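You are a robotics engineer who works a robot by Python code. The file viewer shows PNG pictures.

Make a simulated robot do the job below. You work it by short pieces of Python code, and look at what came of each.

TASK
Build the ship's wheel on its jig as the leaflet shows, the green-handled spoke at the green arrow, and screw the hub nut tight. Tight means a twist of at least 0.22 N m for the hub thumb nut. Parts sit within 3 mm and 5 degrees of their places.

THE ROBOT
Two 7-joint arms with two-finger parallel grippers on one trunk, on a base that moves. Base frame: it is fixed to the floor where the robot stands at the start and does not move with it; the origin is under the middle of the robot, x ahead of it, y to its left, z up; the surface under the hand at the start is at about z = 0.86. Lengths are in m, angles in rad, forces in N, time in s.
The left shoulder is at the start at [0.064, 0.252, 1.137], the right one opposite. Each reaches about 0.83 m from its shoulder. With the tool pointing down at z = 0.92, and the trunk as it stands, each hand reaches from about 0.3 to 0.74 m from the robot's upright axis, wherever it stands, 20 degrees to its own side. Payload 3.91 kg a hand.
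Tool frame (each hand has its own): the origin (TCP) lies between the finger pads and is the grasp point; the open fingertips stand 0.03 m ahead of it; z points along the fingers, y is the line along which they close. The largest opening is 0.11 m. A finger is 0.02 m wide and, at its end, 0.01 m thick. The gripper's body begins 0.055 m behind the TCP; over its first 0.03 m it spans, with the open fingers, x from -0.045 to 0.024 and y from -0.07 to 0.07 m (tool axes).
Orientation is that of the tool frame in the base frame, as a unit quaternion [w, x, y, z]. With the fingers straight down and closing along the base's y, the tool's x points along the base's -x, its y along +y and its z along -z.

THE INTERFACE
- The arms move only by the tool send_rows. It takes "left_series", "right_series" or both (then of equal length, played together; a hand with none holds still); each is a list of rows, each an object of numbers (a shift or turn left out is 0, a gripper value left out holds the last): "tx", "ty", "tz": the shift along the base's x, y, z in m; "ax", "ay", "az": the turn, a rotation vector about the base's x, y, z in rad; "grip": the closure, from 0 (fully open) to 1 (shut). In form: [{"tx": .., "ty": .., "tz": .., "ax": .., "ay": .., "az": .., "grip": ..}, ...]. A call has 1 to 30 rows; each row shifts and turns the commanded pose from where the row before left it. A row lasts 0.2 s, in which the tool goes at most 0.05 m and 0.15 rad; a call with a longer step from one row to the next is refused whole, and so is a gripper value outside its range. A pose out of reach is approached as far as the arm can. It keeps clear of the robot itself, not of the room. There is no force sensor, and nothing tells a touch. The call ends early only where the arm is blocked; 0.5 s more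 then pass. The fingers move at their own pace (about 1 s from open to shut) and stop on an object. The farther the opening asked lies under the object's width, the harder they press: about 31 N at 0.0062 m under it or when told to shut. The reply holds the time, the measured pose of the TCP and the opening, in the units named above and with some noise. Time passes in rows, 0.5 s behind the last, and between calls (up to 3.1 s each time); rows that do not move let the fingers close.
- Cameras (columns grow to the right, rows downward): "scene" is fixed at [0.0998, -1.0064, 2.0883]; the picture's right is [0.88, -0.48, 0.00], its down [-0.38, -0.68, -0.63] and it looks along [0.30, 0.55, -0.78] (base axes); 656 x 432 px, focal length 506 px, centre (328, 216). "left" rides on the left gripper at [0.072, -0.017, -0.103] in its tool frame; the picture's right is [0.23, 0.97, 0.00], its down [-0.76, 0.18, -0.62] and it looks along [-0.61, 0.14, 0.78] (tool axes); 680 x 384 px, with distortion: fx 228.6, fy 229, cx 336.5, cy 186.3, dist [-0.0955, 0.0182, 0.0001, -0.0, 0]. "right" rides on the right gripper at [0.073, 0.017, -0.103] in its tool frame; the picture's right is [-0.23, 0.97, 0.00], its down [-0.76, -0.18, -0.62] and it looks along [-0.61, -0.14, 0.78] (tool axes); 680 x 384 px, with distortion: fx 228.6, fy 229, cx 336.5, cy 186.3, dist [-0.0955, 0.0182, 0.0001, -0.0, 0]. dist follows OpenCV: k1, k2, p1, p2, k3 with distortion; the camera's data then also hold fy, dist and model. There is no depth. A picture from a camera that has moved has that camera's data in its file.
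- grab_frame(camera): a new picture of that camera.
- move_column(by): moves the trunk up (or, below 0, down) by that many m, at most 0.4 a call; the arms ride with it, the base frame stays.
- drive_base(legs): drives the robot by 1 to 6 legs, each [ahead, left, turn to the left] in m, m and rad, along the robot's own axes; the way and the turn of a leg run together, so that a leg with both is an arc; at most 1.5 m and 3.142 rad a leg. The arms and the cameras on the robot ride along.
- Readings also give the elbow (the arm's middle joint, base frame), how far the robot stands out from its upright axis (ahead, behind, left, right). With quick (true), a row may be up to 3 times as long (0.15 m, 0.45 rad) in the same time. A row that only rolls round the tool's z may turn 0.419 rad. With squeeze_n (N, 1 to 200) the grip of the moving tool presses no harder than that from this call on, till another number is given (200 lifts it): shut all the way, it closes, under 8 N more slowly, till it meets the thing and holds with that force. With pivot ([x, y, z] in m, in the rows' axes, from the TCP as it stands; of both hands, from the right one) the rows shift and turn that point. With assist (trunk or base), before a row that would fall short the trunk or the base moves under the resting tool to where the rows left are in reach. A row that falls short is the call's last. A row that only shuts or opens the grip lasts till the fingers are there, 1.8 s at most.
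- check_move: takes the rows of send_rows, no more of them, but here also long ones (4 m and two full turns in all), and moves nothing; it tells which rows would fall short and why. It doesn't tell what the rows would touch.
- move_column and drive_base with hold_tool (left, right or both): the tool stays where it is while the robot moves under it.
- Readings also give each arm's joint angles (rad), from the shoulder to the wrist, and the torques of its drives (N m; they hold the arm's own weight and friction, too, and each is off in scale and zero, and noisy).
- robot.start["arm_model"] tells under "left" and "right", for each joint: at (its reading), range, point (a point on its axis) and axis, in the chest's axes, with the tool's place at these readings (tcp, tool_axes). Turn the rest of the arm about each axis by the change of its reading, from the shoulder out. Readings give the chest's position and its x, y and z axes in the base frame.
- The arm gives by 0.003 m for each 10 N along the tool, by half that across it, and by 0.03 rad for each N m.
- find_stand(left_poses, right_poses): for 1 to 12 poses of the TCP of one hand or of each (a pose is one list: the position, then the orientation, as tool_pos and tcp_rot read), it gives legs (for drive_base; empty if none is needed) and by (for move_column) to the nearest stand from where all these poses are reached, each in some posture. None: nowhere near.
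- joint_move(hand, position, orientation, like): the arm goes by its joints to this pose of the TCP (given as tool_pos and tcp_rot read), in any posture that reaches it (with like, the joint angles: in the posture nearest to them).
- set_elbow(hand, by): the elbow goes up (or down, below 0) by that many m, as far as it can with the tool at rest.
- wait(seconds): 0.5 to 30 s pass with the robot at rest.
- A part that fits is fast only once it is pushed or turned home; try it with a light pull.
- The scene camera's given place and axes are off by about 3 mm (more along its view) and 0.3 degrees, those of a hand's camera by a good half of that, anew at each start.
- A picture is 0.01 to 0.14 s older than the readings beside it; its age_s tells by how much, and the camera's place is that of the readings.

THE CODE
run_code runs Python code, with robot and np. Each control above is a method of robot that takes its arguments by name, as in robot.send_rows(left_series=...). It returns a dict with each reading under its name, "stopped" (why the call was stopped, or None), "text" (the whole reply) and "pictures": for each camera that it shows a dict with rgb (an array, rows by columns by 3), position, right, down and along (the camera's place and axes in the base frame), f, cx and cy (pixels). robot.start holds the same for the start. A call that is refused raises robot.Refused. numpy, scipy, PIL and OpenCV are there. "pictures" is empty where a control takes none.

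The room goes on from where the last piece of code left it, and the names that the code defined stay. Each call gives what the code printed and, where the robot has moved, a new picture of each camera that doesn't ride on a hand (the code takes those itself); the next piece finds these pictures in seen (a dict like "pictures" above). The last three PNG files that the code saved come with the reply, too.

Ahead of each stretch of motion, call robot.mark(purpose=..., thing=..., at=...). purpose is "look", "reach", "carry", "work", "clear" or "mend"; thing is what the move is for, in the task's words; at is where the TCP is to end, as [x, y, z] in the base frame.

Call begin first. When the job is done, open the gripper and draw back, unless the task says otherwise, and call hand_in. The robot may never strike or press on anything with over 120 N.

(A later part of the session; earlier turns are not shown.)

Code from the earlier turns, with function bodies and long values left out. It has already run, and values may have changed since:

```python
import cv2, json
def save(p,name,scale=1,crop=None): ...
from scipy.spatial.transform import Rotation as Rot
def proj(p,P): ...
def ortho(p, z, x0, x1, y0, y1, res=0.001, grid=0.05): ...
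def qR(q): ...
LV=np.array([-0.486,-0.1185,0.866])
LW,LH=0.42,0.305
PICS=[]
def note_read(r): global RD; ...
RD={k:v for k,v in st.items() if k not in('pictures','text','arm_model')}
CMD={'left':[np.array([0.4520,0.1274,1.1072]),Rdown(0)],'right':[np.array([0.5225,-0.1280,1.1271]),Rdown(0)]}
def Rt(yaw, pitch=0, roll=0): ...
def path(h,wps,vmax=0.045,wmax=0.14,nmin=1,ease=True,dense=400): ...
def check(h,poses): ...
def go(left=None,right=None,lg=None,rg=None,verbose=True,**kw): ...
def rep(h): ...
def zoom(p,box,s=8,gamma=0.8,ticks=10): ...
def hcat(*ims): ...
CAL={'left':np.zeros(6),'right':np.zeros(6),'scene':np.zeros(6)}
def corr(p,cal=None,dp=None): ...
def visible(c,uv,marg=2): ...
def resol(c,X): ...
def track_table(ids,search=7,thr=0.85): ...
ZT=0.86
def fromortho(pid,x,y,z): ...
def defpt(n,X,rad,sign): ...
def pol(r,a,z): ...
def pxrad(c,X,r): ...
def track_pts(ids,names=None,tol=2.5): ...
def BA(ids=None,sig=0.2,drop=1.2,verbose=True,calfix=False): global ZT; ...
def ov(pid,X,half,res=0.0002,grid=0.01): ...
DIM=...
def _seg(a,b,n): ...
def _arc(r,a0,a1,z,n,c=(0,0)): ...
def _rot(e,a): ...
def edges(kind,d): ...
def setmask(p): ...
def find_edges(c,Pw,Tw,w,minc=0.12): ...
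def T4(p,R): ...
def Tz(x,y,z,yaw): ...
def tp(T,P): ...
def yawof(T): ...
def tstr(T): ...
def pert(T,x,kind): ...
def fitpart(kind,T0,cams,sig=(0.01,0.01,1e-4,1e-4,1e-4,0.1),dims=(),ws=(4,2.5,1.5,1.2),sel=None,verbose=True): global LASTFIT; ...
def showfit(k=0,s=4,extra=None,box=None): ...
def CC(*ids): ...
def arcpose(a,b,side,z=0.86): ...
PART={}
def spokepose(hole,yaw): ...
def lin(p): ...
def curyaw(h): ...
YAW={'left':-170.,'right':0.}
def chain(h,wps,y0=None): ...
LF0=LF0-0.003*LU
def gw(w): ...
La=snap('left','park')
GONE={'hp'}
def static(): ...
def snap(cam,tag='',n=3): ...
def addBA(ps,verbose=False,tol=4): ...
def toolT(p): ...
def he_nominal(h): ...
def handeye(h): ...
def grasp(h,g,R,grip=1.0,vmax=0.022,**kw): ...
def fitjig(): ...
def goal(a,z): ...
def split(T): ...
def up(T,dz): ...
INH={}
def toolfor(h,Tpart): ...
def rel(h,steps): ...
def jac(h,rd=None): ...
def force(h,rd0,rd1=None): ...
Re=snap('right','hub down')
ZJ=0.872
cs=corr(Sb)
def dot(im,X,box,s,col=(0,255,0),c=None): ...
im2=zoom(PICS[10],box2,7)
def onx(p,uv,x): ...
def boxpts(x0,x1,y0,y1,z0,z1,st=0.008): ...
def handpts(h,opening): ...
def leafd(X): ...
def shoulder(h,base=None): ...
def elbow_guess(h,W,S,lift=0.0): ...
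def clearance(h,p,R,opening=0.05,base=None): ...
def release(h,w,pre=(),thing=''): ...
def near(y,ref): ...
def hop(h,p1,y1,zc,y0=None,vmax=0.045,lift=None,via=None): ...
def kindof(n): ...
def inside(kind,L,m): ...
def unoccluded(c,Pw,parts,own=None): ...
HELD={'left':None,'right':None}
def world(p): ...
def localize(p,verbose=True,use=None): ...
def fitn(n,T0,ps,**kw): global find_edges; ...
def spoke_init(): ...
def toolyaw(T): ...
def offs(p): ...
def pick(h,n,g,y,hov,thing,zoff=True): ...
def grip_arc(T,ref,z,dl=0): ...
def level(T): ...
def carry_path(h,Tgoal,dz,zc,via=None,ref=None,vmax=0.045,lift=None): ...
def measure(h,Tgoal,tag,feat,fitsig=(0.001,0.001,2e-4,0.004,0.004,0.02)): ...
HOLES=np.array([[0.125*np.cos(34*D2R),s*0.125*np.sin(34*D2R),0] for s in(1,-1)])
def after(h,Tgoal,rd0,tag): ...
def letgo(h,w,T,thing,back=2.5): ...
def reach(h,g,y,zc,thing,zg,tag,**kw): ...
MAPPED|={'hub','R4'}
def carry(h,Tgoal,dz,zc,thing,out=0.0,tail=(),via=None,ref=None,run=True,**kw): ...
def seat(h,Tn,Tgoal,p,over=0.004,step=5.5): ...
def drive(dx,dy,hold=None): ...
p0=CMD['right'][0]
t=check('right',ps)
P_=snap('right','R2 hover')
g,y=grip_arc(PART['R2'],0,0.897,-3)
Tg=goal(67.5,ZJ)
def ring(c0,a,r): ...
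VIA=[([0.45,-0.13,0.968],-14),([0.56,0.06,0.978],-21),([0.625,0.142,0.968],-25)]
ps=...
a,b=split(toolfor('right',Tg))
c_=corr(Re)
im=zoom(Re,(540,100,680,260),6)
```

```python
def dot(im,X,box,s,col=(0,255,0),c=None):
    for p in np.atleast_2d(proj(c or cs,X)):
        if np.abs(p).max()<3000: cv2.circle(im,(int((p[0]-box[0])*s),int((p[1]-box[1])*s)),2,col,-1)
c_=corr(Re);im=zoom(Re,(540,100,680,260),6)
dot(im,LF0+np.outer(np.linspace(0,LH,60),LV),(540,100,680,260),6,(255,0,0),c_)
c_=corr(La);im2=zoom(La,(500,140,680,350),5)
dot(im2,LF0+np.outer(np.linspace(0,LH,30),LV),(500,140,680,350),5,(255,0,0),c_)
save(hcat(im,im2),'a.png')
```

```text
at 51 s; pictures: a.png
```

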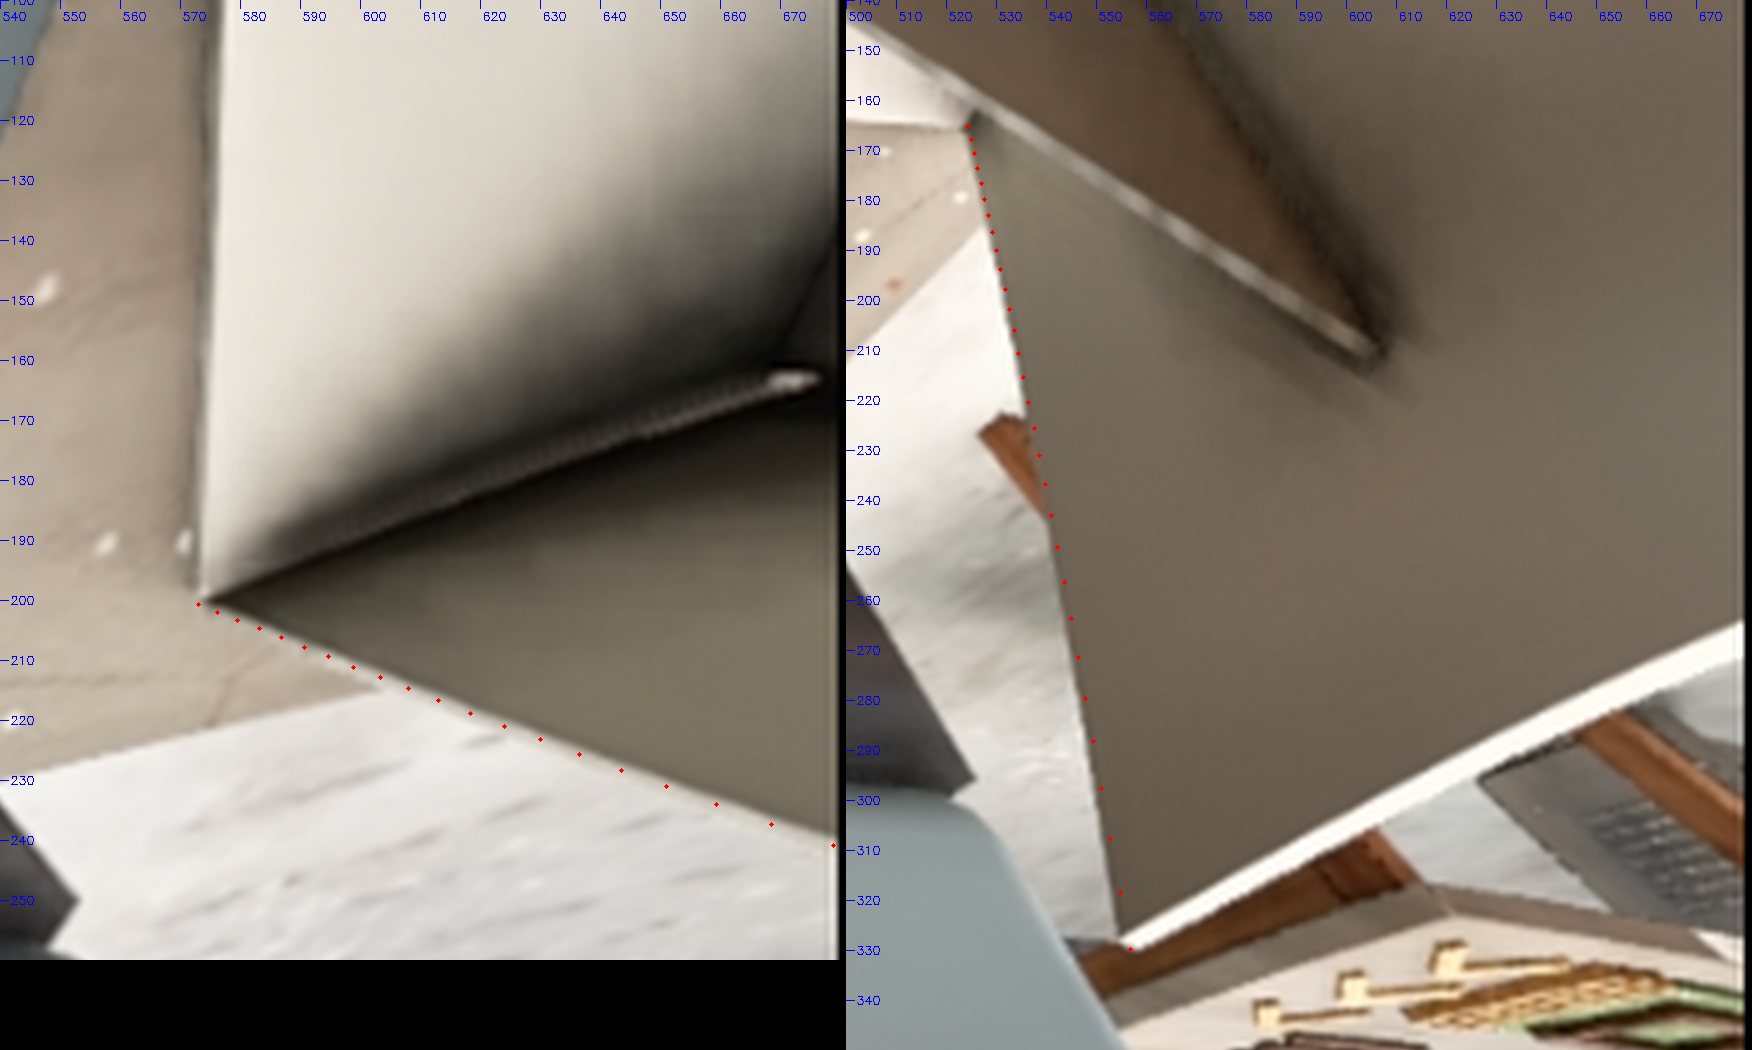

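```python
def solidpts(kind):
    P,_=edges(kind,DIM[kind]);P=P.copy();P[:,2]=0
    if kind=='spoke': P=np.r_[P,[[x,s*0.008,0] for x in np.linspace(0.15,0.202,10) for s in(1,-1)]]
    return P
def sweep(h,ps,op=None):
    """least clearance class (mm) of held part and fingers against other parts, along a path"""
    op=RD[h+'_opening'] if op is None else op;n=HELD[h]
    X=np.concatenate([boxpts(-0.01,0.01,op/2,op/2+0.01,0.015,0.03,0.005),boxpts(-0.01,0.01,-op/2-0.01,-op/2,0.015,0.03,0.005),boxpts(-0.011,0.011,op/2,op/2+0.017,0.0,0.015,0.006),boxpts(-0.011,0.011,-op/2-0.017,-op/2,0.0,0.015,0.006)])
    if n: X=np.r_[X,tp(INH[h],solidpts(kindof(n)))]
    out=[];prev=CMD[h]
    for k,(p,R) in enumerate(ps):
        Y=np.concatenate([X@(Rot.from_rotvec((R*prev[1].inv()).as_rotvec()*f)*prev[1]).as_matrix().T+prev[0]+(p-prev[0])*f for f in(0.25,0.5,0.75,1)]);prev=(p,R)
        for m in(0.0,0.0015,0.003,0.006):
            hit=[q for q,T in PART.items() if q not in HELD.values() and inside(kindof(q),(Y-T[:3,3])@T[:3,:3],m).any()]
            if hit: out.append((k,m*1000,hit));break
    return out
CMD['right']=[CMD['right'][0]+[0.002,0,-0.0007],Rot.from_euler('z',0.004)*CMD['right'][1]]
Th=Tg.copy();Th[:2,3]+=[-0.018,-0.003]
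ps=carry('right',Th,0.018,0.975,'rim piece',tail=(0.009,0.009),run=False,via=VIA);print(sweep('right',ps))
ps=carry('right',Th,0.018,0.975,'rim piece',tail=(0.009,0.009),via=VIA)
H_,Tn=measure('right',Tg,'R2 over',HOLES)
save(H_,'r.png',2);save(showfit(0,3),'a.png')
```

```text
15 yaw -26.2 [0.6501 0.1647 0.9264] every row is in reach {'hand': 0.02, 'wrist': 0.028, 'fore': 0.083} reach 0.599
[(13, 6.0, ['R3']), (14, 6.0, ['R3'])]
15 yaw -26.2 [0.6501 0.1647 0.9264] every row is in reach {'hand': 0.02, 'wrist': 0.028, 'fore': 0.083} reach 0.599
{"right joints allow a turn about the tool's z of": [4.712, -1.222]}
t=53.9 right pos [0.6501 0.1642 0.9243] err mm [ 0.  -0.5 -2.1] rot mrad [-1.  2.  6.] open 0.0342 q [1.969, -0.049, -1.501, 0.934, -1.672, 1.587, -1.707] tau [18.89, -0.36, 7.76, 1.15, 0.13, -0.03, -0.05] elb [0.456, -0.0762, 1.1088] chest [0.106, 0.1292, 1.1429]
loc 31 R2 over pts 3 0.24 edges 276 0.27 dp [-1.2 -0.1  1.   0.4  1.3 -0.3] sd [0.18 0.2  0.22]
rim xyz [0.5975 0.0526 0.8883] yaw 67.71 tilt [ 0.13 -0.22] n 82 med px 0.27 sd [0.05 0.12 0.14 3.72 2.69 1.92] 
slip mm [[-0.01, -0.11, 0.02], [-0.01, -0.12, 0.07]]
feature error mm (goal-now) [[18.09, 3.52, -16.78], [17.79, 2.78, -16.29]] dyaw -0.32
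at 54 s; pictures: scene, r.png, a.png
```

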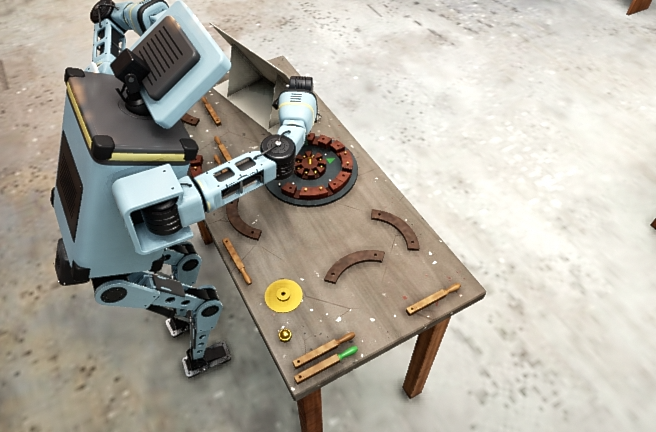

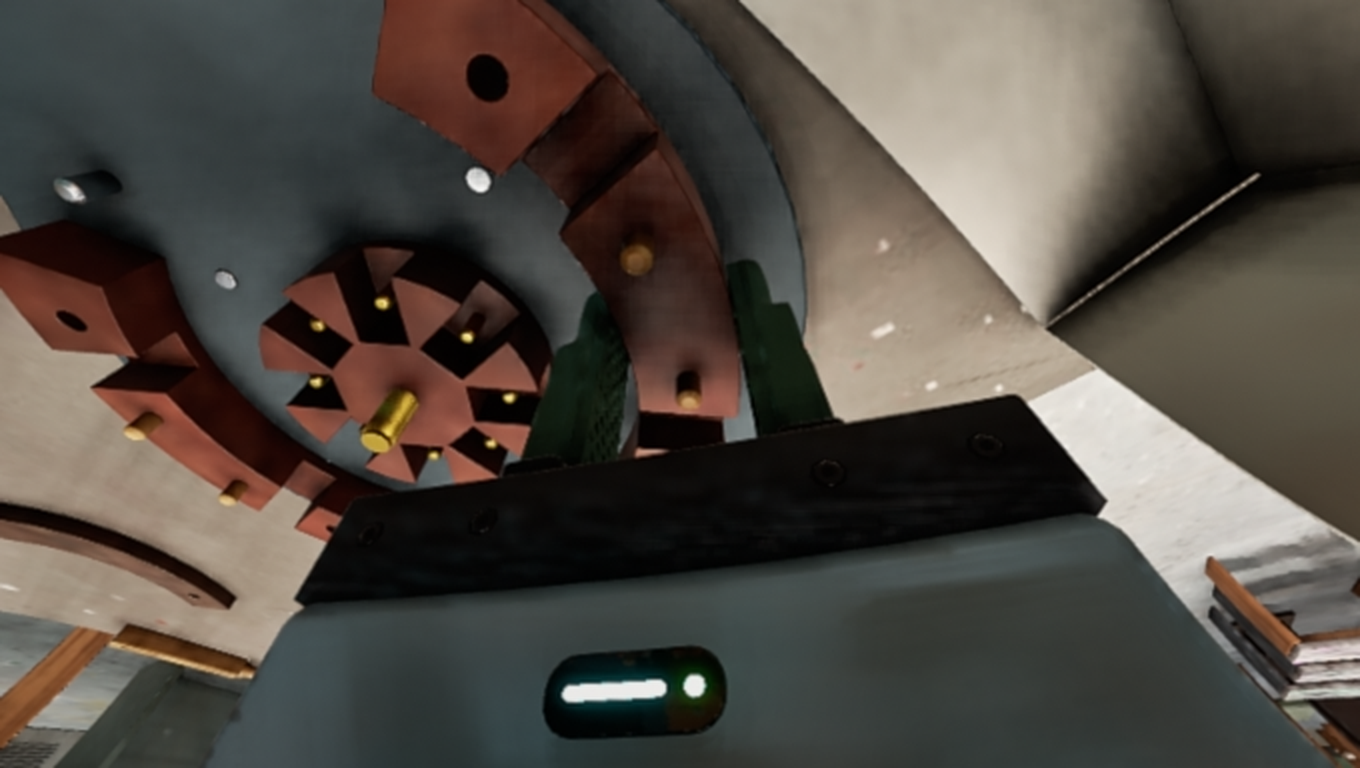

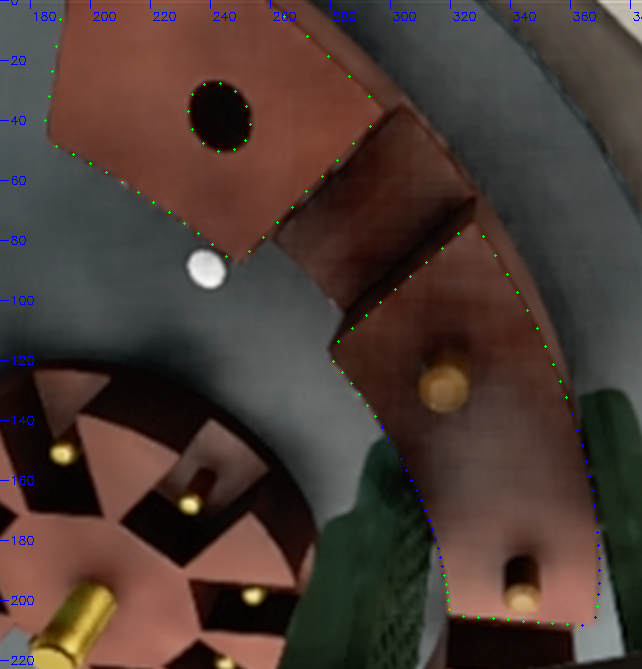

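```python
def seat(h,Tn,Tgoal,p,over=0.004,step=5.5):
    n=HELD[h];tcp=toolT(p)[:3,3];loc=np.linalg.inv(Tn)[:3]@np.r_[tcp,1];loc[2]=0
    d=(tp(Tgoal,loc)-tp(Tn,loc))*1000;dy=(yawof(Tgoal)-yawof(Tn)+180)%360-180
    tot=-d[2]+over*1000;rd0=RD;L=np.hypot(d[0],d[1])
    if L>8: st_=[(d[0]*f,d[1]*f,0,dy*f) for f in(0.5,0.35,0.15)]+[(0,0,-2)]
    elif L>2: st_=[(d[0],d[1],-0.3,dy),(0,0,-2.5)]
    else: st_=[(d[0],d[1],-1,dy)]
    tot+=sum(s[2] for s in st_);k=int(np.ceil(tot/step))
    print('shift',d.round(2),'dyaw %.2f'%dy)
    go(**{h:rel(h,st_+[(0,0,-tot/k)]*k)});YAW[h]+=dy
    return after(h,Tgoal,rd0,n+' down')
D_,Td=seat('right',Tn,Tg,H_,over=0.005)
save(D_,'r.png',2)
```

```text
shift [ 18.03   3.08 -16.57] dyaw -0.32
{"right joints allow a turn about the tool's z of": [4.712, -1.222]}
t=55.7 right pos [0.6673 0.1692 0.908 ] err mm [-0.8  1.5  3.1] rot mrad [-4.  1.  1.] open 0.0346 q [1.951, -0.129, -1.513, 0.747, -1.682, 1.555, -1.803] tau [12.6, -1.44, 3.99, 1.73, 0.56, -0.03, -0.01] elb [0.4518, -0.0478, 1.1068] chest [0.1055, 0.1293, 1.1431]
wrench [ -4.42   0.34 -12.18   0.15  -0.53  -0.04]
loc 32 R2 down pts 2 0.40 edges 259 0.29 dp [-0.   0.9  0.5  0.1  0.7  0.3] sd [0.17 0.2  0.25]
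rim xyz [0.6147 0.0566 0.8716] yaw 67.16 tilt [-0.   -0.19] n 83 med px 0.22 sd [ 0.05  0.14  0.26 10.46  4.16  2.2 ] 
by hand pose, now-goal mm [[0.4, 0.7, -0.2], [0.2, 0.2, -0.0]]  by fit [[0.4, 0.7, -0.0], [0.2, 0.2, -0.2]]
at 56 s; pictures: scene, r.png
```

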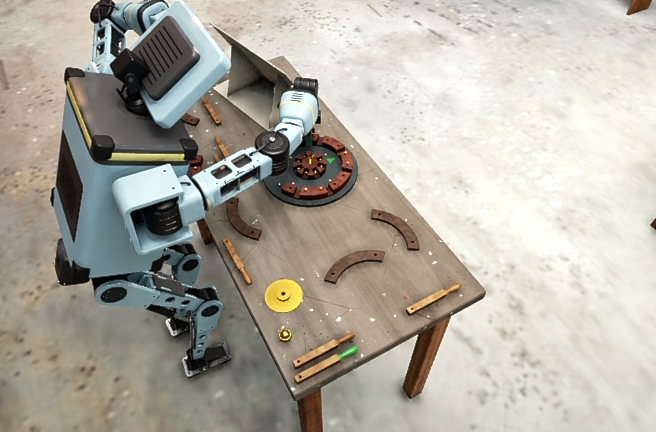

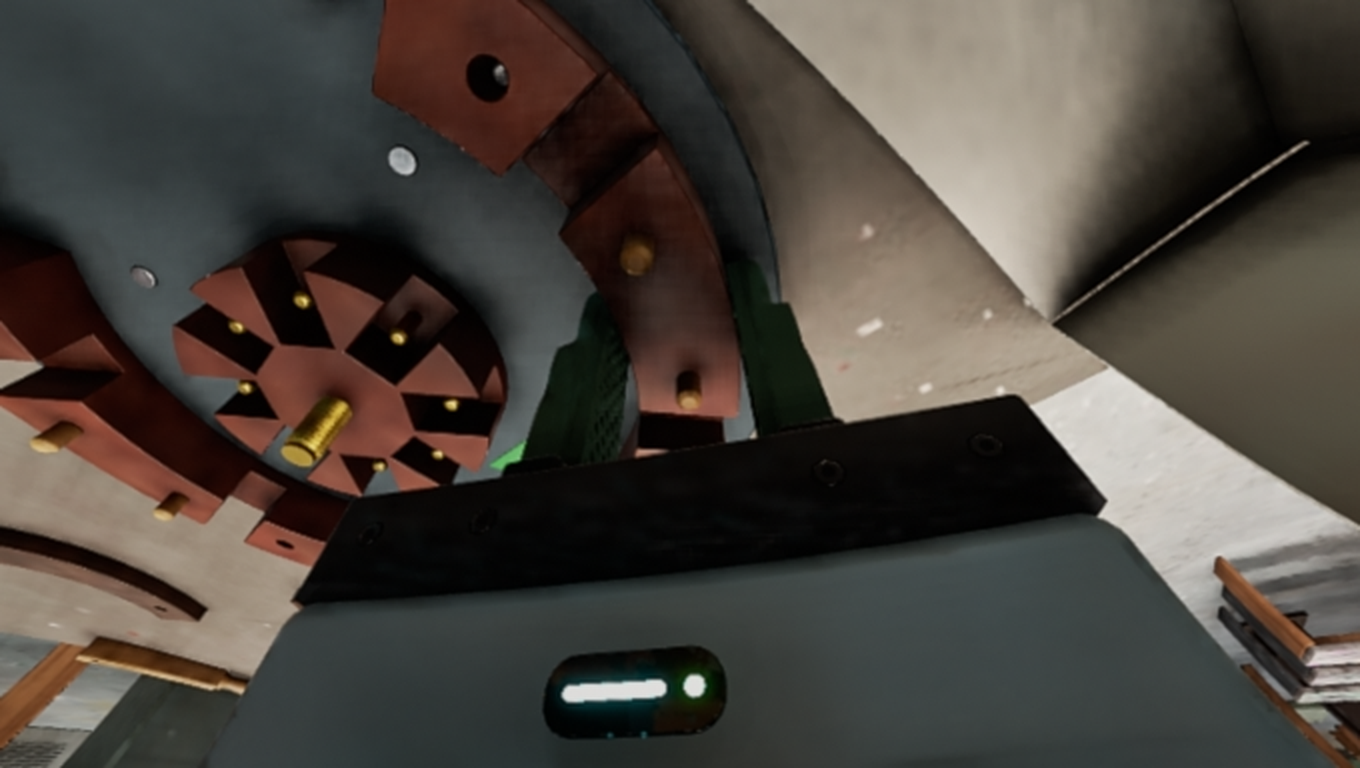

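```python
F_=letgo('right',0.046,level(Td),'rim piece')
PART['R2']=fitn('R2',Tg,[F_]);MAPPED.add('R2')
Sc=snap('scene','3 rims',6);cs=corr(Sc)
save(ortho(cs,0.8775,0.2,0.45,-0.62,0.0,0.0005),'a.png')
for y_ in(-90,90):
    for a in(90,135,180,225):
        print(a,y_,clearance('left',pol(0.085,a,0.915),Rt(y_+a-90),0.04,(-0.055,-0.03,0)),clearance('left',pol(0.085,a,0.95),Rt(y_+a-90),0.04,(-0.055,-0.03,0)))
```

```text
{"right joints allow a turn about the tool's z of": [4.712, -1.222]}
t=56.5 right pos [0.6682 0.1681 0.9065] err mm [ 0.1  0.4 -0.9] rot mrad [-4.  1.  1.] open 0.0466 q [1.95, -0.127, -1.517, 0.752, -1.684, 1.552, -1.798] tau [18.49, -0.19, 6.02, 2.01, 0.08, -0.1, 0.03] elb [0.4494, -0.0519, 1.1049] chest [0.1058, 0.1292, 1.1429]
loc 33 R2 free pts 2 0.14 edges 249 0.31 dp [-0.   0.6  0.4 -0.3  0.3 -0.5] sd [0.16 0.19 0.23]
rim xyz [0.6146 0.0566 0.872 ] yaw 67.21 tilt [-0.  0.] n 98 med px 0.34 sd [0.05 0.09 0.09 0.1  0.1  1.54] 
90 -90 {'hand': 0.044, 'wrist': 0.058, 'fore': 0.05, 'reach': 0.613} {'hand': 0.027, 'wrist': 0.058, 'fore': 0.05, 'reach': 0.612}
135 -90 {'hand': 0.111, 'wrist': 0.101, 'fore': 0.093, 'reach': 0.557} {'hand': 0.095, 'wrist': 0.1, 'fore': 0.093, 'reach': 0.556}
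180 -90 {'hand': 0.157, 'wrist': 0.165, 'fore': 0.134, 'reach': 0.548} {'hand': 0.146, 'wrist': 0.165, 'fore': 0.133, 'reach': 0.547}
225 -90 {'hand': 0.206, 'wrist': 0.208, 'fore': 0.162, 'reach': 0.592} {'hand': 0.196, 'wrist': 0.208, 'fore': 0.161, 'reach': 0.591}
90 90 {'hand': 0.063, 'wrist': 0.058, 'fore': 0.05, 'reach': 0.613} {'hand': 0.058, 'wrist': 0.058, 'fore': 0.05, 'reach': 0.612}
135 90 {'hand': 0.111, 'wrist': 0.101, 'fore': 0.093, 'reach': 0.557} {'hand': 0.095, 'wrist': 0.1, 'fore': 0.093, 'reach': 0.556}
180 90 {'hand': 0.151, 'wrist': 0.165, 'fore': 0.134, 'reach': 0.548} {'hand': 0.146, 'wrist': 0.165, 'fore': 0.133, 'reach': 0.547}
225 90 {'hand': 0.152, 'wrist': 0.208, 'fore': 0.162, 'reach': 0.592} {'hand': 0.143, 'wrist': 0.208, 'fore': 0.161, 'reach': 0.591}
at 56 s; pictures: scene, a.png
```

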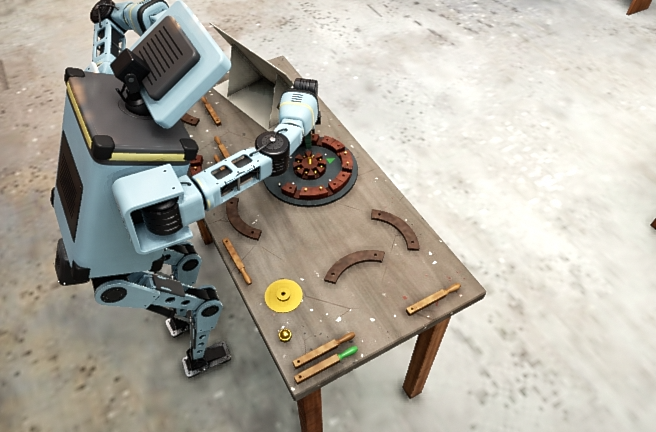

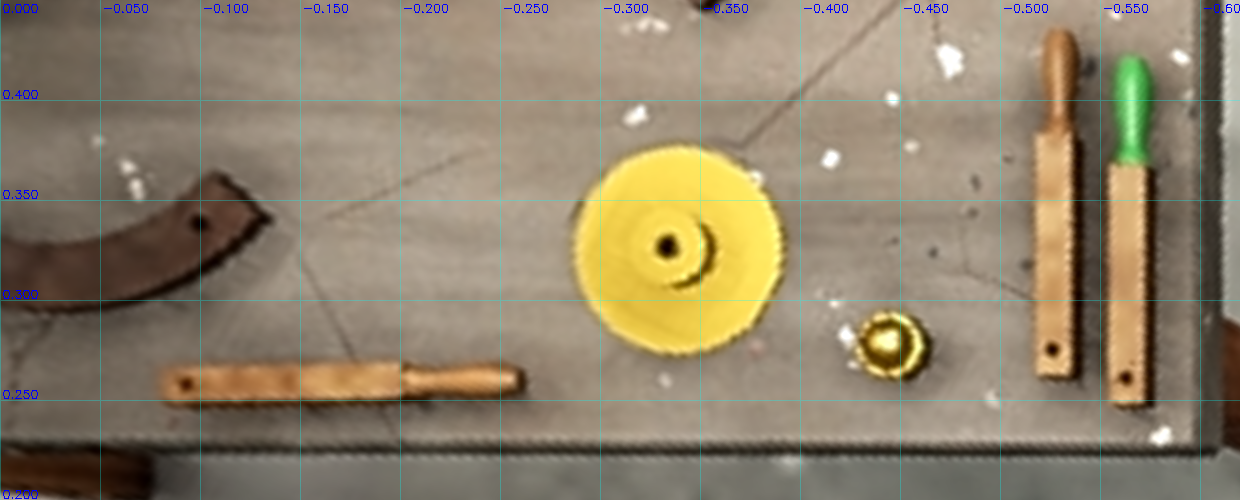

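```python
PART['S5']=fitpart('spoke',spokepose([0.258,-0.093],-89),[cs])
for n in('S6','S7'): PART[n]=fitpart('spoke',PART[n],[cs,corr(PICS[1]),corr(PICS[24])])
p0,R0_=CMD['right']
ps=path('right',[(p0+[-0.001,-0.002,0.02],R0_),(p0+[-0.005,-0.006,0.042],R0_),([0.61,0.12,0.985],Rt(-36)),([0.41,0.02,0.985],Rt(-80))],vmax=0.04)
cl=[clearance('right',a,b,0.046) for a,b in ps];tx=check('right',ps);print(len(ps),tx,sweep('right',ps),[tuple(c_.values())[:2] for c_ in cl[:5]]);assert 'every' in tx
```

```text
spoke xyz [ 0.2574 -0.0527  0.8597] yaw -88.89 tilt [0. 0.] n 91 med px 0.08 sd [0.18 0.48 0.1  0.1  0.1  5.21] 
spoke xyz [ 0.2357 -0.5259  0.8596] yaw -0.07 tilt [0. 0.] n 243 med px 0.24 sd [0.11 0.09 0.08 0.1  0.1  2.07] 
spoke xyz [ 0.2211 -0.5624  0.8595] yaw -0.13 tilt [0. 0.] n 244 med px 0.18 sd [0.15 0.1  0.08 0.1  0.1  2.08] 
11 every row is in reach [(0, 3.0, ['R2'])] [(0.018, 0.034), (0.022, 0.042), (0.039, 0.065), (0.062, 0.098), (0.089, 0.127)]
at 56 s; pictures: scene
```

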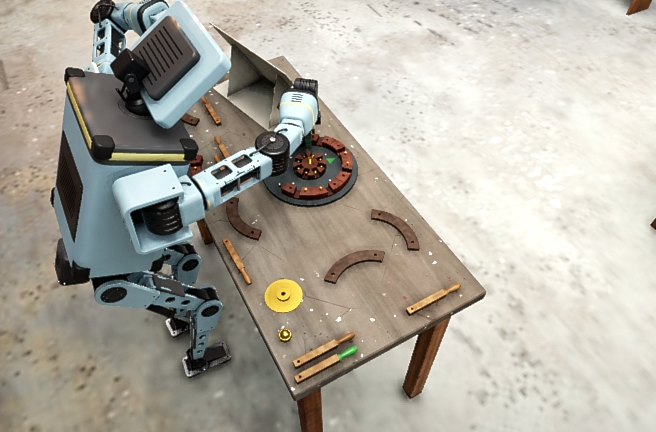

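```python
robot.mark(purpose='clear',thing='rim piece',at=[0.41,0.02,0.985])
go(right=ps,rg=[None]*5+[gw(0.031)]);YAW['right']=-80
gl,yl=grip_arc(PART['R1'],-90,0.937)
robot.mark(purpose='reach',thing='rim piece',at=[float(gl[0]),float(gl[1]),0.897])
drive(-0.116,-0.159)
def grip_spoke(T,ref,z,x=0.083):
    p=tp(T,[x,0,0]);p[2]=z;return p,near(yawof(T),ref)
gr,yr=grip_spoke(PART['S5'],-90,0.93)
pl=path('left',[(gl+[0,0.004,0.04],Rt(yl)),(gl,Rt(yl))],vmax=0.035);pr=path('right',[(gr+[0.003,0,0.02],Rt(yr)),(gr,Rt(yr))],vmax=0.02)
print(check('left',pl),check('right',pr));print(CMD['left'][0],gl,yl,gr,yr)
```

```text
{"right joints allow a turn about the tool's z of": [2.967, -2.967]}
t=59.1 right pos [0.4087 0.0195 0.9836] err mm [-1.3 -0.5 -1.4] rot mrad [-4. -2. -0.] open 0.0314 q [2.0, 0.599, -1.391, 2.285, -1.494, 1.714, -0.054] tau [12.41, -0.1, 8.04, -0.34, 0.11, 0.01, -0.01] elb [0.4167, -0.2828, 1.13] chest [0.1058, 0.1289, 1.145]
t=61.5 left pos [0.2539 0.27   1.0803] err mm [0.2 2.  0.3] rot mrad [0. 0. 2.] open 0.1101 q [2.644, 1.292, -1.689, 2.412, 2.03, -1.752, -0.347] tau [7.92, -5.06, 5.2, -1.6, -0.02, 0.07, -0.05] elb [0.1078, 0.5325, 1.2019] chest [-0.011, -0.0308, 1.1445]
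t=61.5 right pos [ 0.2929 -0.1416  0.9843] err mm [-1.3 -0.5 -0.7] rot mrad [-4.  1. -0.] open 0.0314 q [2.0, 0.597, -1.393, 2.283, -1.494, 1.714, -0.056] tau [12.66, 0.27, 7.92, 0.19, -0.06, -0.09, -0.02] elb [0.2994, -0.443, 1.1299] chest [-0.011, -0.0308, 1.1445]
base [-0.0537, -0.0295, -0.001]
every row is in reach every row is in reach
[0.2537 0.268  1.08  ] [0.2773 0.1979 0.937 ] -86.453643416212 [ 0.259  -0.1357  0.93  ] -88.88829848672746
at 61 s; pictures: scene
```

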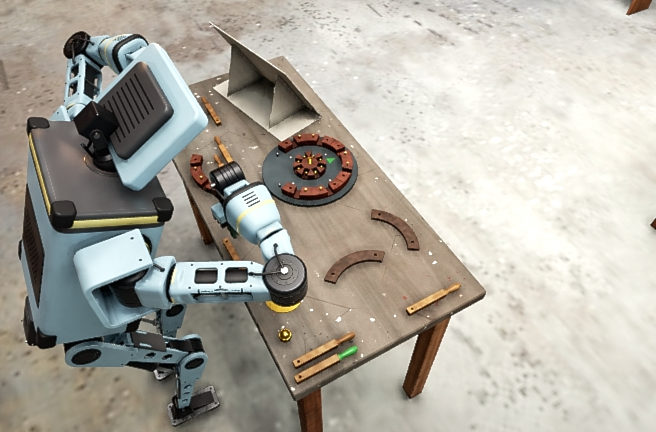

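```python
Lb=snap('left','above R1');localize(Lb)
go(left=pl,right=pr,lg=gw(0.046));YAW.update(left=yl,right=yr)
P_=snap('left','R1 hover');localize(P_);PR5=snap('right','S5 hover');localize(PR5)
BA(verbose=False,ids=[0,1,2,3,5,6,7,8,9,11,12,13,19,21,24,26,29,Lb['id'],P_['id'],PR5['id']]);print({k:np.round(v*1000,2) for k,v in CAL.items()},ZT);fitjig()
print(tstr(PART['R1']));PART['R1']=fitn('R1',PART['R1'],[P_,Lb],ws=(6,4,2.5,1.5,1.2))
PART['S5']=fitn('S5',PART['S5'],[PR5],ws=(6,4,2.5,1.5,1.2))
save(P_,'l.png',2);save(PR5,'r.png',2)
```

```text
loc 35 above R1 pts 20 0.09 edges 220 0.19 dp [-1.3  0.8  0.8 -0.3 -0.2  0. ] sd [0.21 0.29 0.32]
{"left joints allow a turn about the tool's z of": [2.793, -2.967], "right joints allow a turn about the tool's z of": [2.793, -3.142]}
t=63.2 left pos [0.2797 0.1995 0.9356] err mm [ 2.4  1.6 -1.4] rot mrad [0. 0. 7.] open 0.0463 q [2.318, 1.033, -1.909, 2.459, 1.583, -1.401, -0.098] tau [11.17, -1.25, 5.74, 0.55, 0.04, 0.0, -0.11] elb [0.1999, 0.4907, 1.179] chest [-0.0108, -0.0306, 1.1426]
t=63.2 right pos [ 0.2575 -0.1354  0.9283] err mm [-1.5  0.3 -1.7] rot mrad [-6. -0.  3.] open 0.0314 q [1.899, 0.576, -1.494, 2.389, -1.655, 1.663, 0.208] tau [11.68, 0.81, 7.26, 1.07, 0.04, -0.09, -0.07] elb [0.2997, -0.4378, 1.0933] chest [-0.0108, -0.0306, 1.1426]
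loc 36 R1 hover pts 14 0.15 edges 332 0.29 dp [ 0.   0.8 -0.8  0.  -0.2 -0.3] sd [0.11 0.16 0.21]
loc 37 S5 hover pts 2 0.03 edges 0 0.00 dp [-0.5  0.3 -0.5  0.3  0.4  0.3] sd [0.23 0.2  0.45]
{'left': array([ 0.72, -0.36, -0.99, -1.52,  0.56, -3.34]), 'right': array([-1.35, -1.06, -0.85, -3.69,  2.77, -1.18]), 'scene': array([ 1.79,  2.68,  1.85,  0.62, -2.89,  5.11])} 0.8597056760697543
jig [0.6147 0.0557] -0.17246356111491182 0.12487038748183618 [-0.2 -0.  -0.3 -0.2  0.1  0.3  0.   0.1  0.   0.   0.1 -0.   0.2 -0.1  0.1 -0.2]
xyz [0.4017 0.2056 0.86  ] yaw -176.45 tilt [ 0. -0.]
rim xyz [0.4016 0.2049 0.86  ] yaw -176.45 tilt [-0.  0.] n 298 med px 0.23 sd [0.05 0.06 0.08 0.1  0.1  0.86] 
spoke xyz [ 0.2569 -0.0536  0.8597] yaw -88.62 tilt [0. 0.] n 92 med px 0.21 sd [0.06 0.08 0.1  0.1  0.1  1.62]
at 63 s; pictures: scene, l.png, r.png
```

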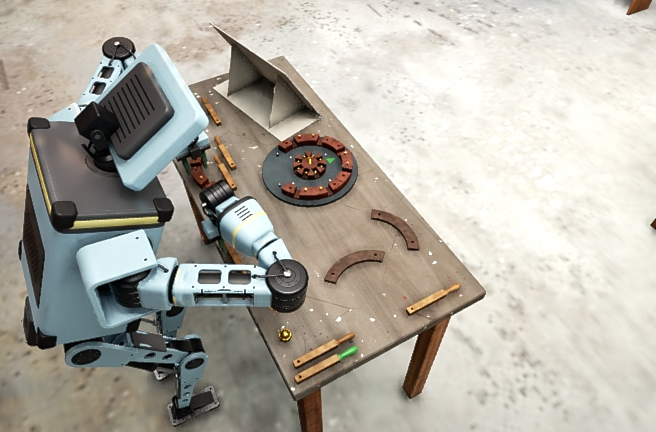

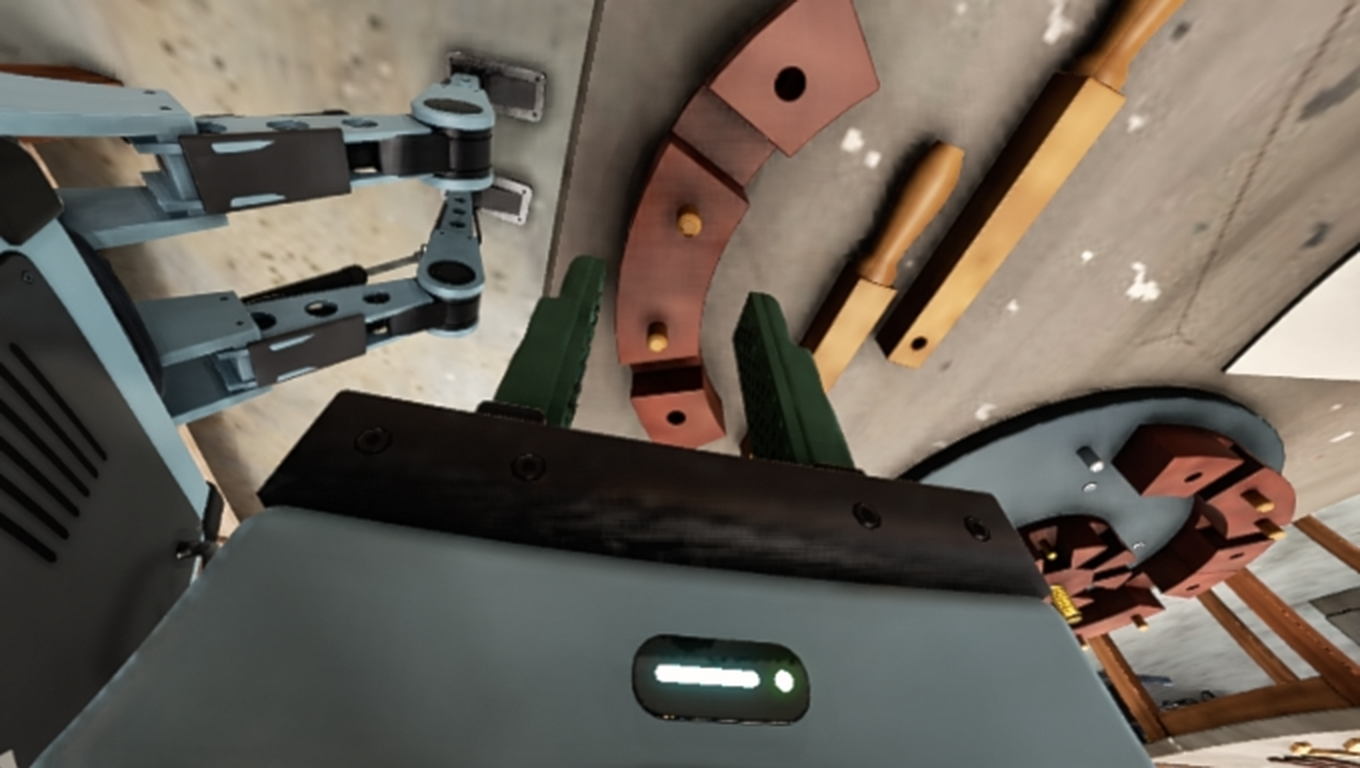

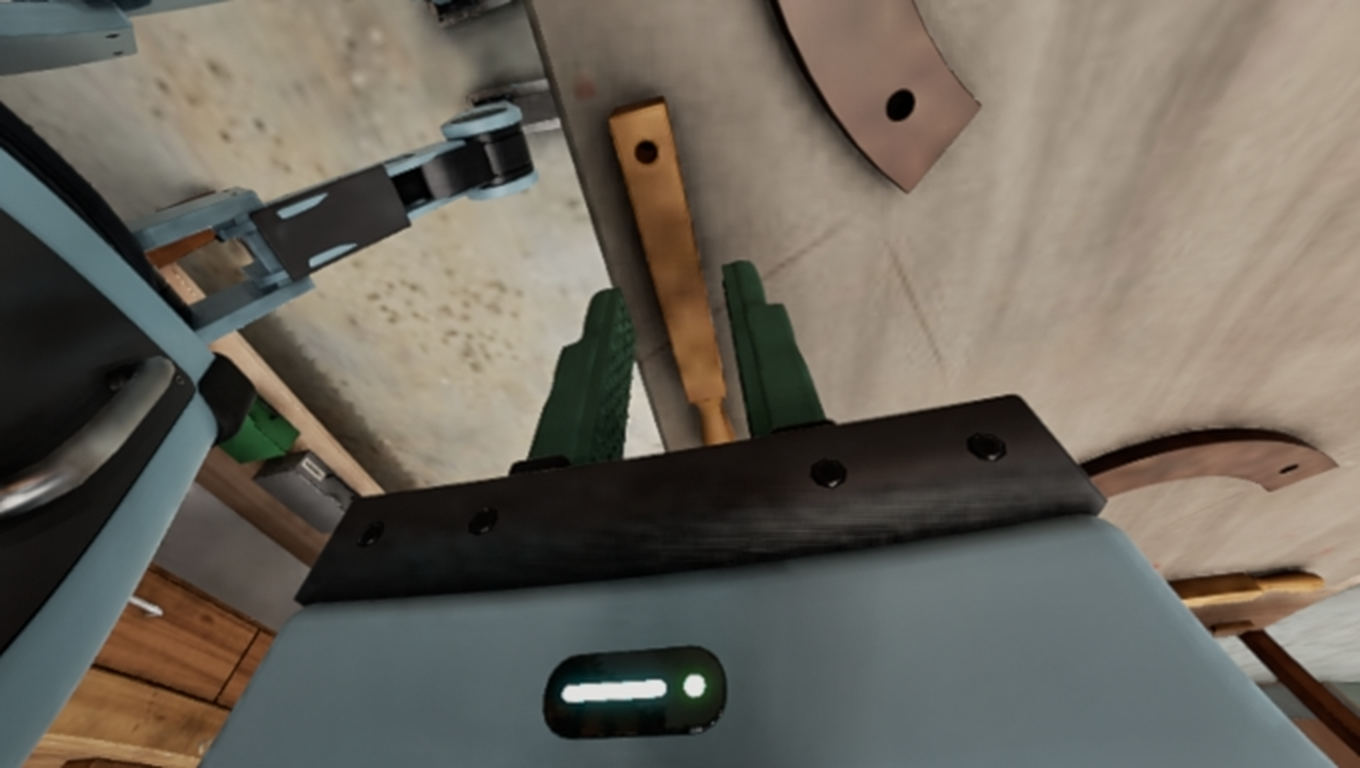

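```python
jx=fitjig();JC=jx[:2];JA=jx[2]
def reloc(p,use):
    """localise an old picture with the world as it was then"""
    global PART,HELD,GONE
    sv=(PART,HELD,GONE);W=p['W'];PART={n:(sv[0][n] if n in use else T) for n,T in W.items()};HELD={'left':None,'right':None}
    try: localize(p,verbose=False,use=use)
    finally: PART,HELD,GONE=sv
    p['W']=W
VIS={'hub':[21,22,23,26,27,28,31,32,33,35,36],'R4':[23,31,32,33,29],'R3':[28,29,35,36],'R2':[33,35,36]}
ids=sorted({i for v in VIS.values() for i in v})
for i in ids: reloc(PICS[i],[])
for it in range(2):
    for n,v in VIS.items(): PART[n]=fitn(n,PART[n],[PICS[i] for i in v],sig=(0.001,0.001,3e-4,1e-4,1e-4,0.01),ws=(2,1.3))
    for i in ids: reloc(PICS[i],[n for n in VIS if i in VIS[n]])
for n,a in(('R4',247.5),('R3',337.5),('R2',67.5)): print(n,np.round((tp(PART[n],HOLES)-tp(goal(a,ZJ),HOLES))*1000,2).tolist())
localize(P_);PART['R1']=fitn('R1',PART['R1'],[P_,Lb])
g,y=grip_arc(PART['R1'],-90,0.897)
Q_=pick('left','R1',g,y,P_,'rim piece');save(showfit(0,3),'a.png')
```

```text
jig [0.6147 0.0557] -0.17246356111491182 0.12487038748183618 [-0.2 -0.  -0.3 -0.2  0.1  0.3  0.   0.1  0.   0.   0.1 -0.   0.2 -0.1  0.1 -0.2]
hub xyz [0.6145 0.0556 0.8725] yaw 0.24 tilt [-0.  0.] n 1621 med px 0.25 sd [0.02 0.02 0.02 0.1  0.1  0.38] 
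rim xyz [0.6142 0.0565 0.8716] yaw -112.18 tilt [0. 0.] n 474 med px 0.32 sd [0.05 0.07 0.04 0.1  0.1  1.04] 
rim xyz [0.6145 0.0559 0.8714] yaw -22.58 tilt [-0.  0.] n 276 med px 0.22 sd [0.09 0.05 0.07 0.1  0.1  1.36] 
rim xyz [0.614  0.0564 0.8715] yaw 66.95 tilt [-0. -0.] n 427 med px 0.20 sd [0.06 0.06 0.06 0.1  0.1  1.12] 
hub xyz [0.6145 0.0556 0.8725] yaw 0.27 tilt [-0.  0.] n 1636 med px 0.16 sd [0.02 0.02 0.01 0.1  0.1  0.34] 
rim xyz [0.6145 0.0562 0.8716] yaw -112.38 tilt [0. 0.] n 486 med px 0.25 sd [0.05 0.07 0.04 0.1  0.1  0.97] 
rim xyz [0.6145 0.0561 0.8714] yaw -22.62 tilt [-0.  0.] n 278 med px 0.18 sd [0.08 0.05 0.06 0.1  0.1  1.32] 
rim xyz [0.6141 0.0563 0.8716] yaw 67.01 tilt [-0. -0.] n 430 med px 0.19 sd [0.06 0.06 0.07 0.1  0.1  1.16] 
code15:19: RuntimeWarning: overflow encountered in cast
  uv=proj(c,np.stack([Xx,Y,np.full_like(Y,X[2])],-1)).astype(np.float32)
R4 [[0.42, 0.59, -0.43], [0.16, -0.06, -0.43]]
R3 [[-0.18, 0.49, -0.59], [-0.06, 0.44, -0.59]]
R2 [[0.07, 0.74, -0.41], [-0.23, 0.03, -0.41]]
loc 36 R1 hover pts 14 0.08 edges 333 0.21 dp [ 0.5  0.4 -0.6 -0.4  0.4 -0.4] sd [0.1  0.15 0.18]
rim xyz [0.4016 0.2049 0.8601] yaw -176.48 tilt [-0.  0.] n 297 med px 0.22 sd [0.05 0.06 0.09 0.1  0.1  0.86] 
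offset [ 1.3  1.3 -1.1] [0.9 1.9 9.1]
{"left joints allow a turn about the tool's z of": [2.793, -2.967]}
t=65.1 left pos [0.2775 0.1976 0.8974] err mm [ 1.7  1.7 -0.1] rot mrad [ 4.  2. -0.] open 0.0349 q [2.218, 1.014, -1.957, 2.449, 1.449, -1.353, -0.086] tau [11.89, -0.5, 5.52, 1.17, 0.03, 0.01, -0.05] elb [0.2079, 0.4909, 1.1577] chest [-0.0108, -0.0306, 1.1425]
loc 38 R1 held pts 8 0.09 edges 298 0.23 dp [-0.4  0.1 -1.  -1.   0.9  0.1] sd [0.16 0.16 0.24]
rim xyz [0.4017 0.2048 0.8602] yaw -176.58 tilt [-0.    0.01] n 96 med px 0.23 sd [0.08 0.07 0.16 1.73 1.96 1.49] 
before xyz [0.4016 0.2049 0.8601] yaw -176.48 tilt [-0.  0.]
grip point in tool [-0.32 -0.05 10.63] xyz [0.0004 0.125  0.0364] yaw -90.35 tilt [ 0.21 -0.11] tool xyz [0.2769 0.1976 0.8969] yaw 93.07 tilt [-0.12  0.19]
at 65 s; pictures: scene, a.png
```

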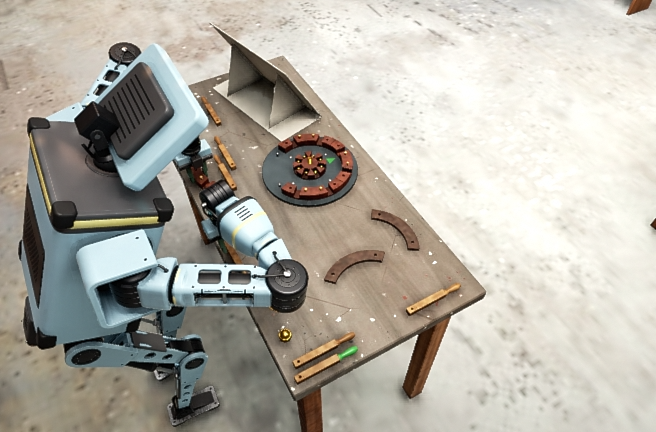

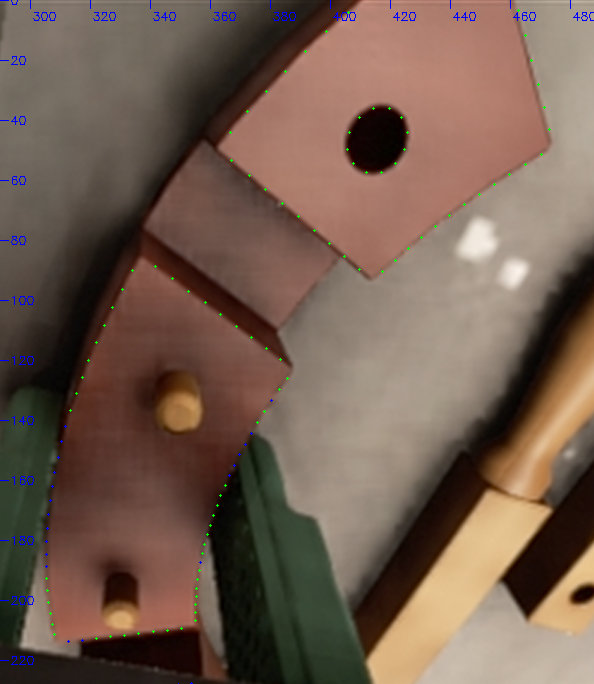

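```python
CMD['left']=[CMD['left'][0]+[0.0012,0.0014,-0.0006],Rot.from_euler('z',0.003)*CMD['left'][1]]
Tg=goal(157.5,ZJ)
kw=dict(out=0.006,tail=(0.009,0.008),ref=-112,vmax=0.04)
ps=carry('left',Tg,0.018,0.958,'rim piece',run=False,**kw);print(sweep('left',ps))
if not any(m<1.6 for _,m,_ in sweep('left',ps)):
    carry('left',Tg,0.018,0.958,'rim piece',**kw)
    H_,Tn=measure('left',Tg,'R1 over',HOLES)
    save(H_,'l.png',2);save(showfit(0,3),'a.png')
```

```text
11 yaw -113.0 [0.494  0.1064 0.9266] every row is in reach {'hand': 0.106, 'wrist': 0.145, 'fore': 0.136} reach 0.5
[(9, 6.0, ['R2', 'R4']), (10, 6.0, ['R2', 'R4'])]
11 yaw -113.0 [0.494  0.1064 0.9266] every row is in reach {'hand': 0.106, 'wrist': 0.145, 'fore': 0.136} reach 0.5
{"left joints allow a turn about the tool's z of": [1.92, -4.189]}
t=67.7 left pos [0.4951 0.1076 0.9271] err mm [1.1 1.2 0.5] rot mrad [ 0.  0. -4.] open 0.0349 q [2.171, 0.49, -1.819, 1.545, 1.695, -1.389, -0.946] tau [19.64, 0.08, 7.47, -0.11, -0.06, 0.09, 0.02] elb [0.3137, 0.3517, 1.1676] chest [-0.0099, -0.0305, 1.1442]
loc 39 R1 over pts 4 0.16 edges 363 0.22 dp [ 1.1  0.9  0.3 -0.6  1.2 -0.7] sd [0.15 0.12 0.09]
rim xyz [0.6099 0.0589 0.8906] yaw 157.15 tilt [0.1  0.33] n 83 med px 0.27 sd [0.09 0.08 0.15 3.01 3.61 2.02] 
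slip mm [[0.06, 0.07, -0.03], [0.06, -0.07, -0.02]]
feature error mm (goal-now) [[4.86, -3.62, -19.01], [4.46, -3.45, -18.16]] dyaw 0.18
at 68 s; pictures: scene, l.png, a.png
```

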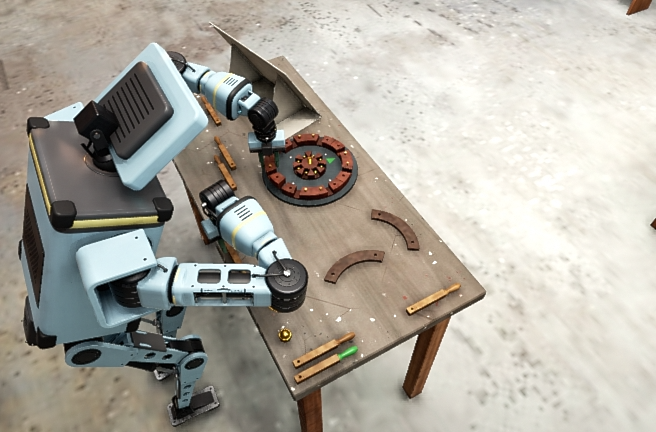

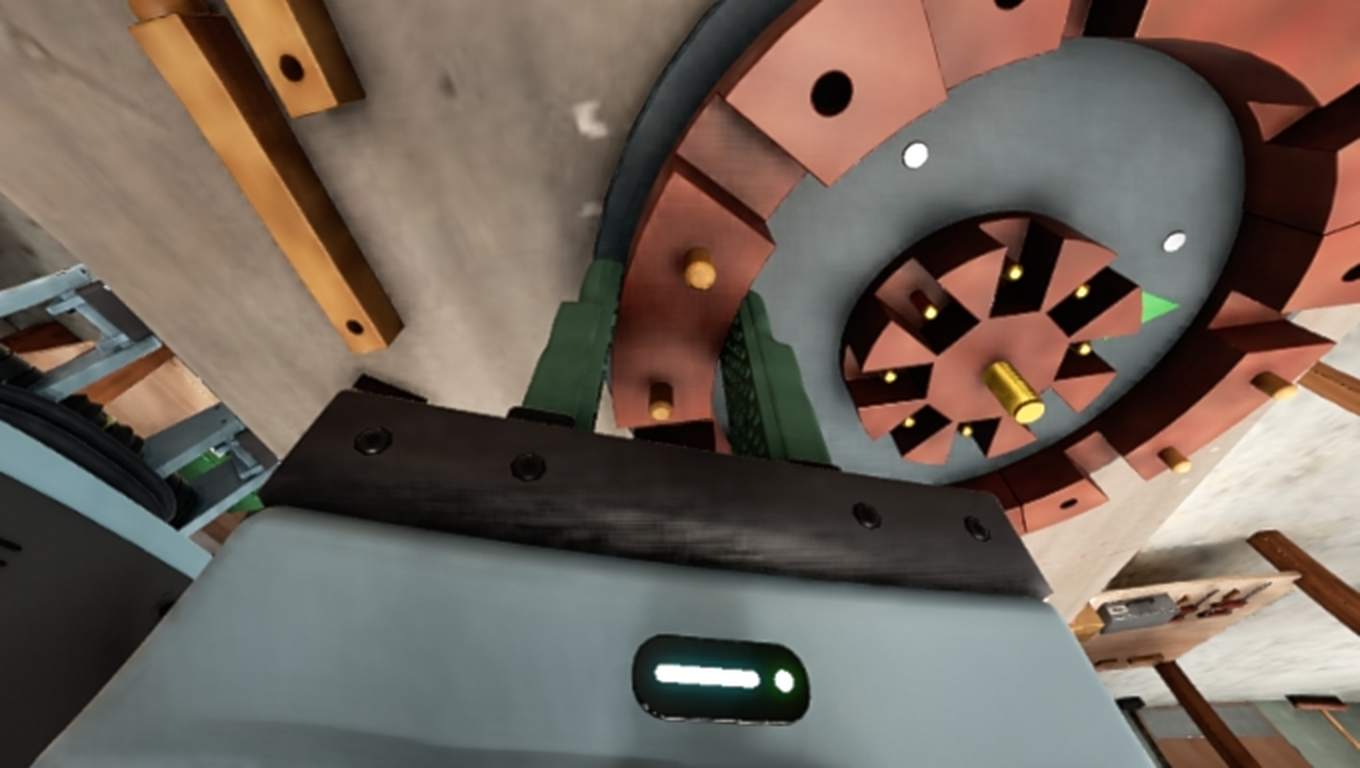

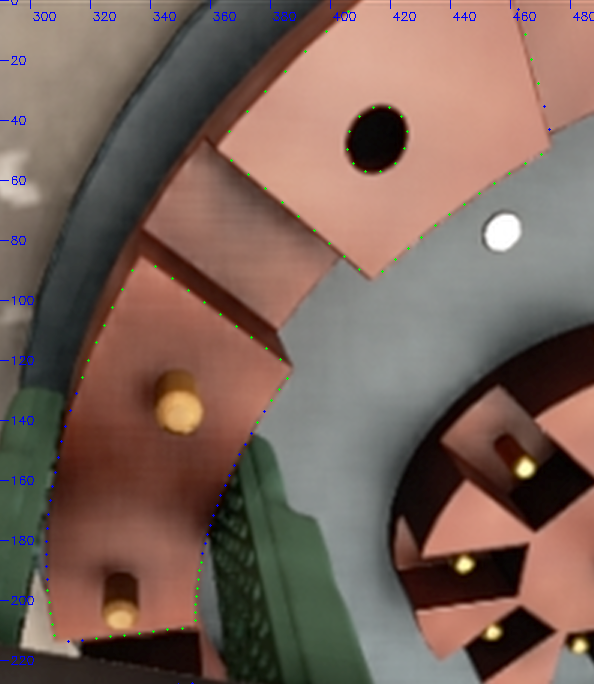

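```python
D_,Td=seat('left',Tn,Tg@Tz(0.0003,0,0,0),H_,over=0.005)
save(D_,'l.png',2)
```

```text
shift [  4.36  -3.48 -18.57] dyaw 0.18
{"left joints allow a turn about the tool's z of": [1.92, -4.189]}
t=69.1 left pos [0.5001 0.1035 0.91  ] err mm [1.8 0.6 6.9] rot mrad [ 1. -2.  0.] open 0.0349 q [2.133, 0.466, -1.822, 1.508, 1.669, -1.368, -0.949] tau [13.73, -0.67, 4.43, -0.39, 0.0, 0.69, -0.01] elb [0.3195, 0.3457, 1.158] chest [-0.0117, -0.0303, 1.146]
wrench [  4.68  -2.53 -12.45  -0.07   0.63  -0.03]
loc 40 R1 down pts 4 0.18 edges 294 0.17 dp [ 0.   0.1 -0.6 -0.4  0.8  1.3] sd [0.14 0.11 0.08]
rim xyz [0.6146 0.0554 0.8709] yaw 157.29 tilt [0.65 0.08] n 83 med px 0.14 sd [0.09 0.1  0.26 6.22 8.59 1.87] 
by hand pose, now-goal mm [[0.7, -0.4, 0.3], [0.5, -0.3, -0.1]]  by fit [[0.2, -0.4, 0.3], [0.2, -0.4, -0.5]]
at 69 s; pictures: scene, l.png
```

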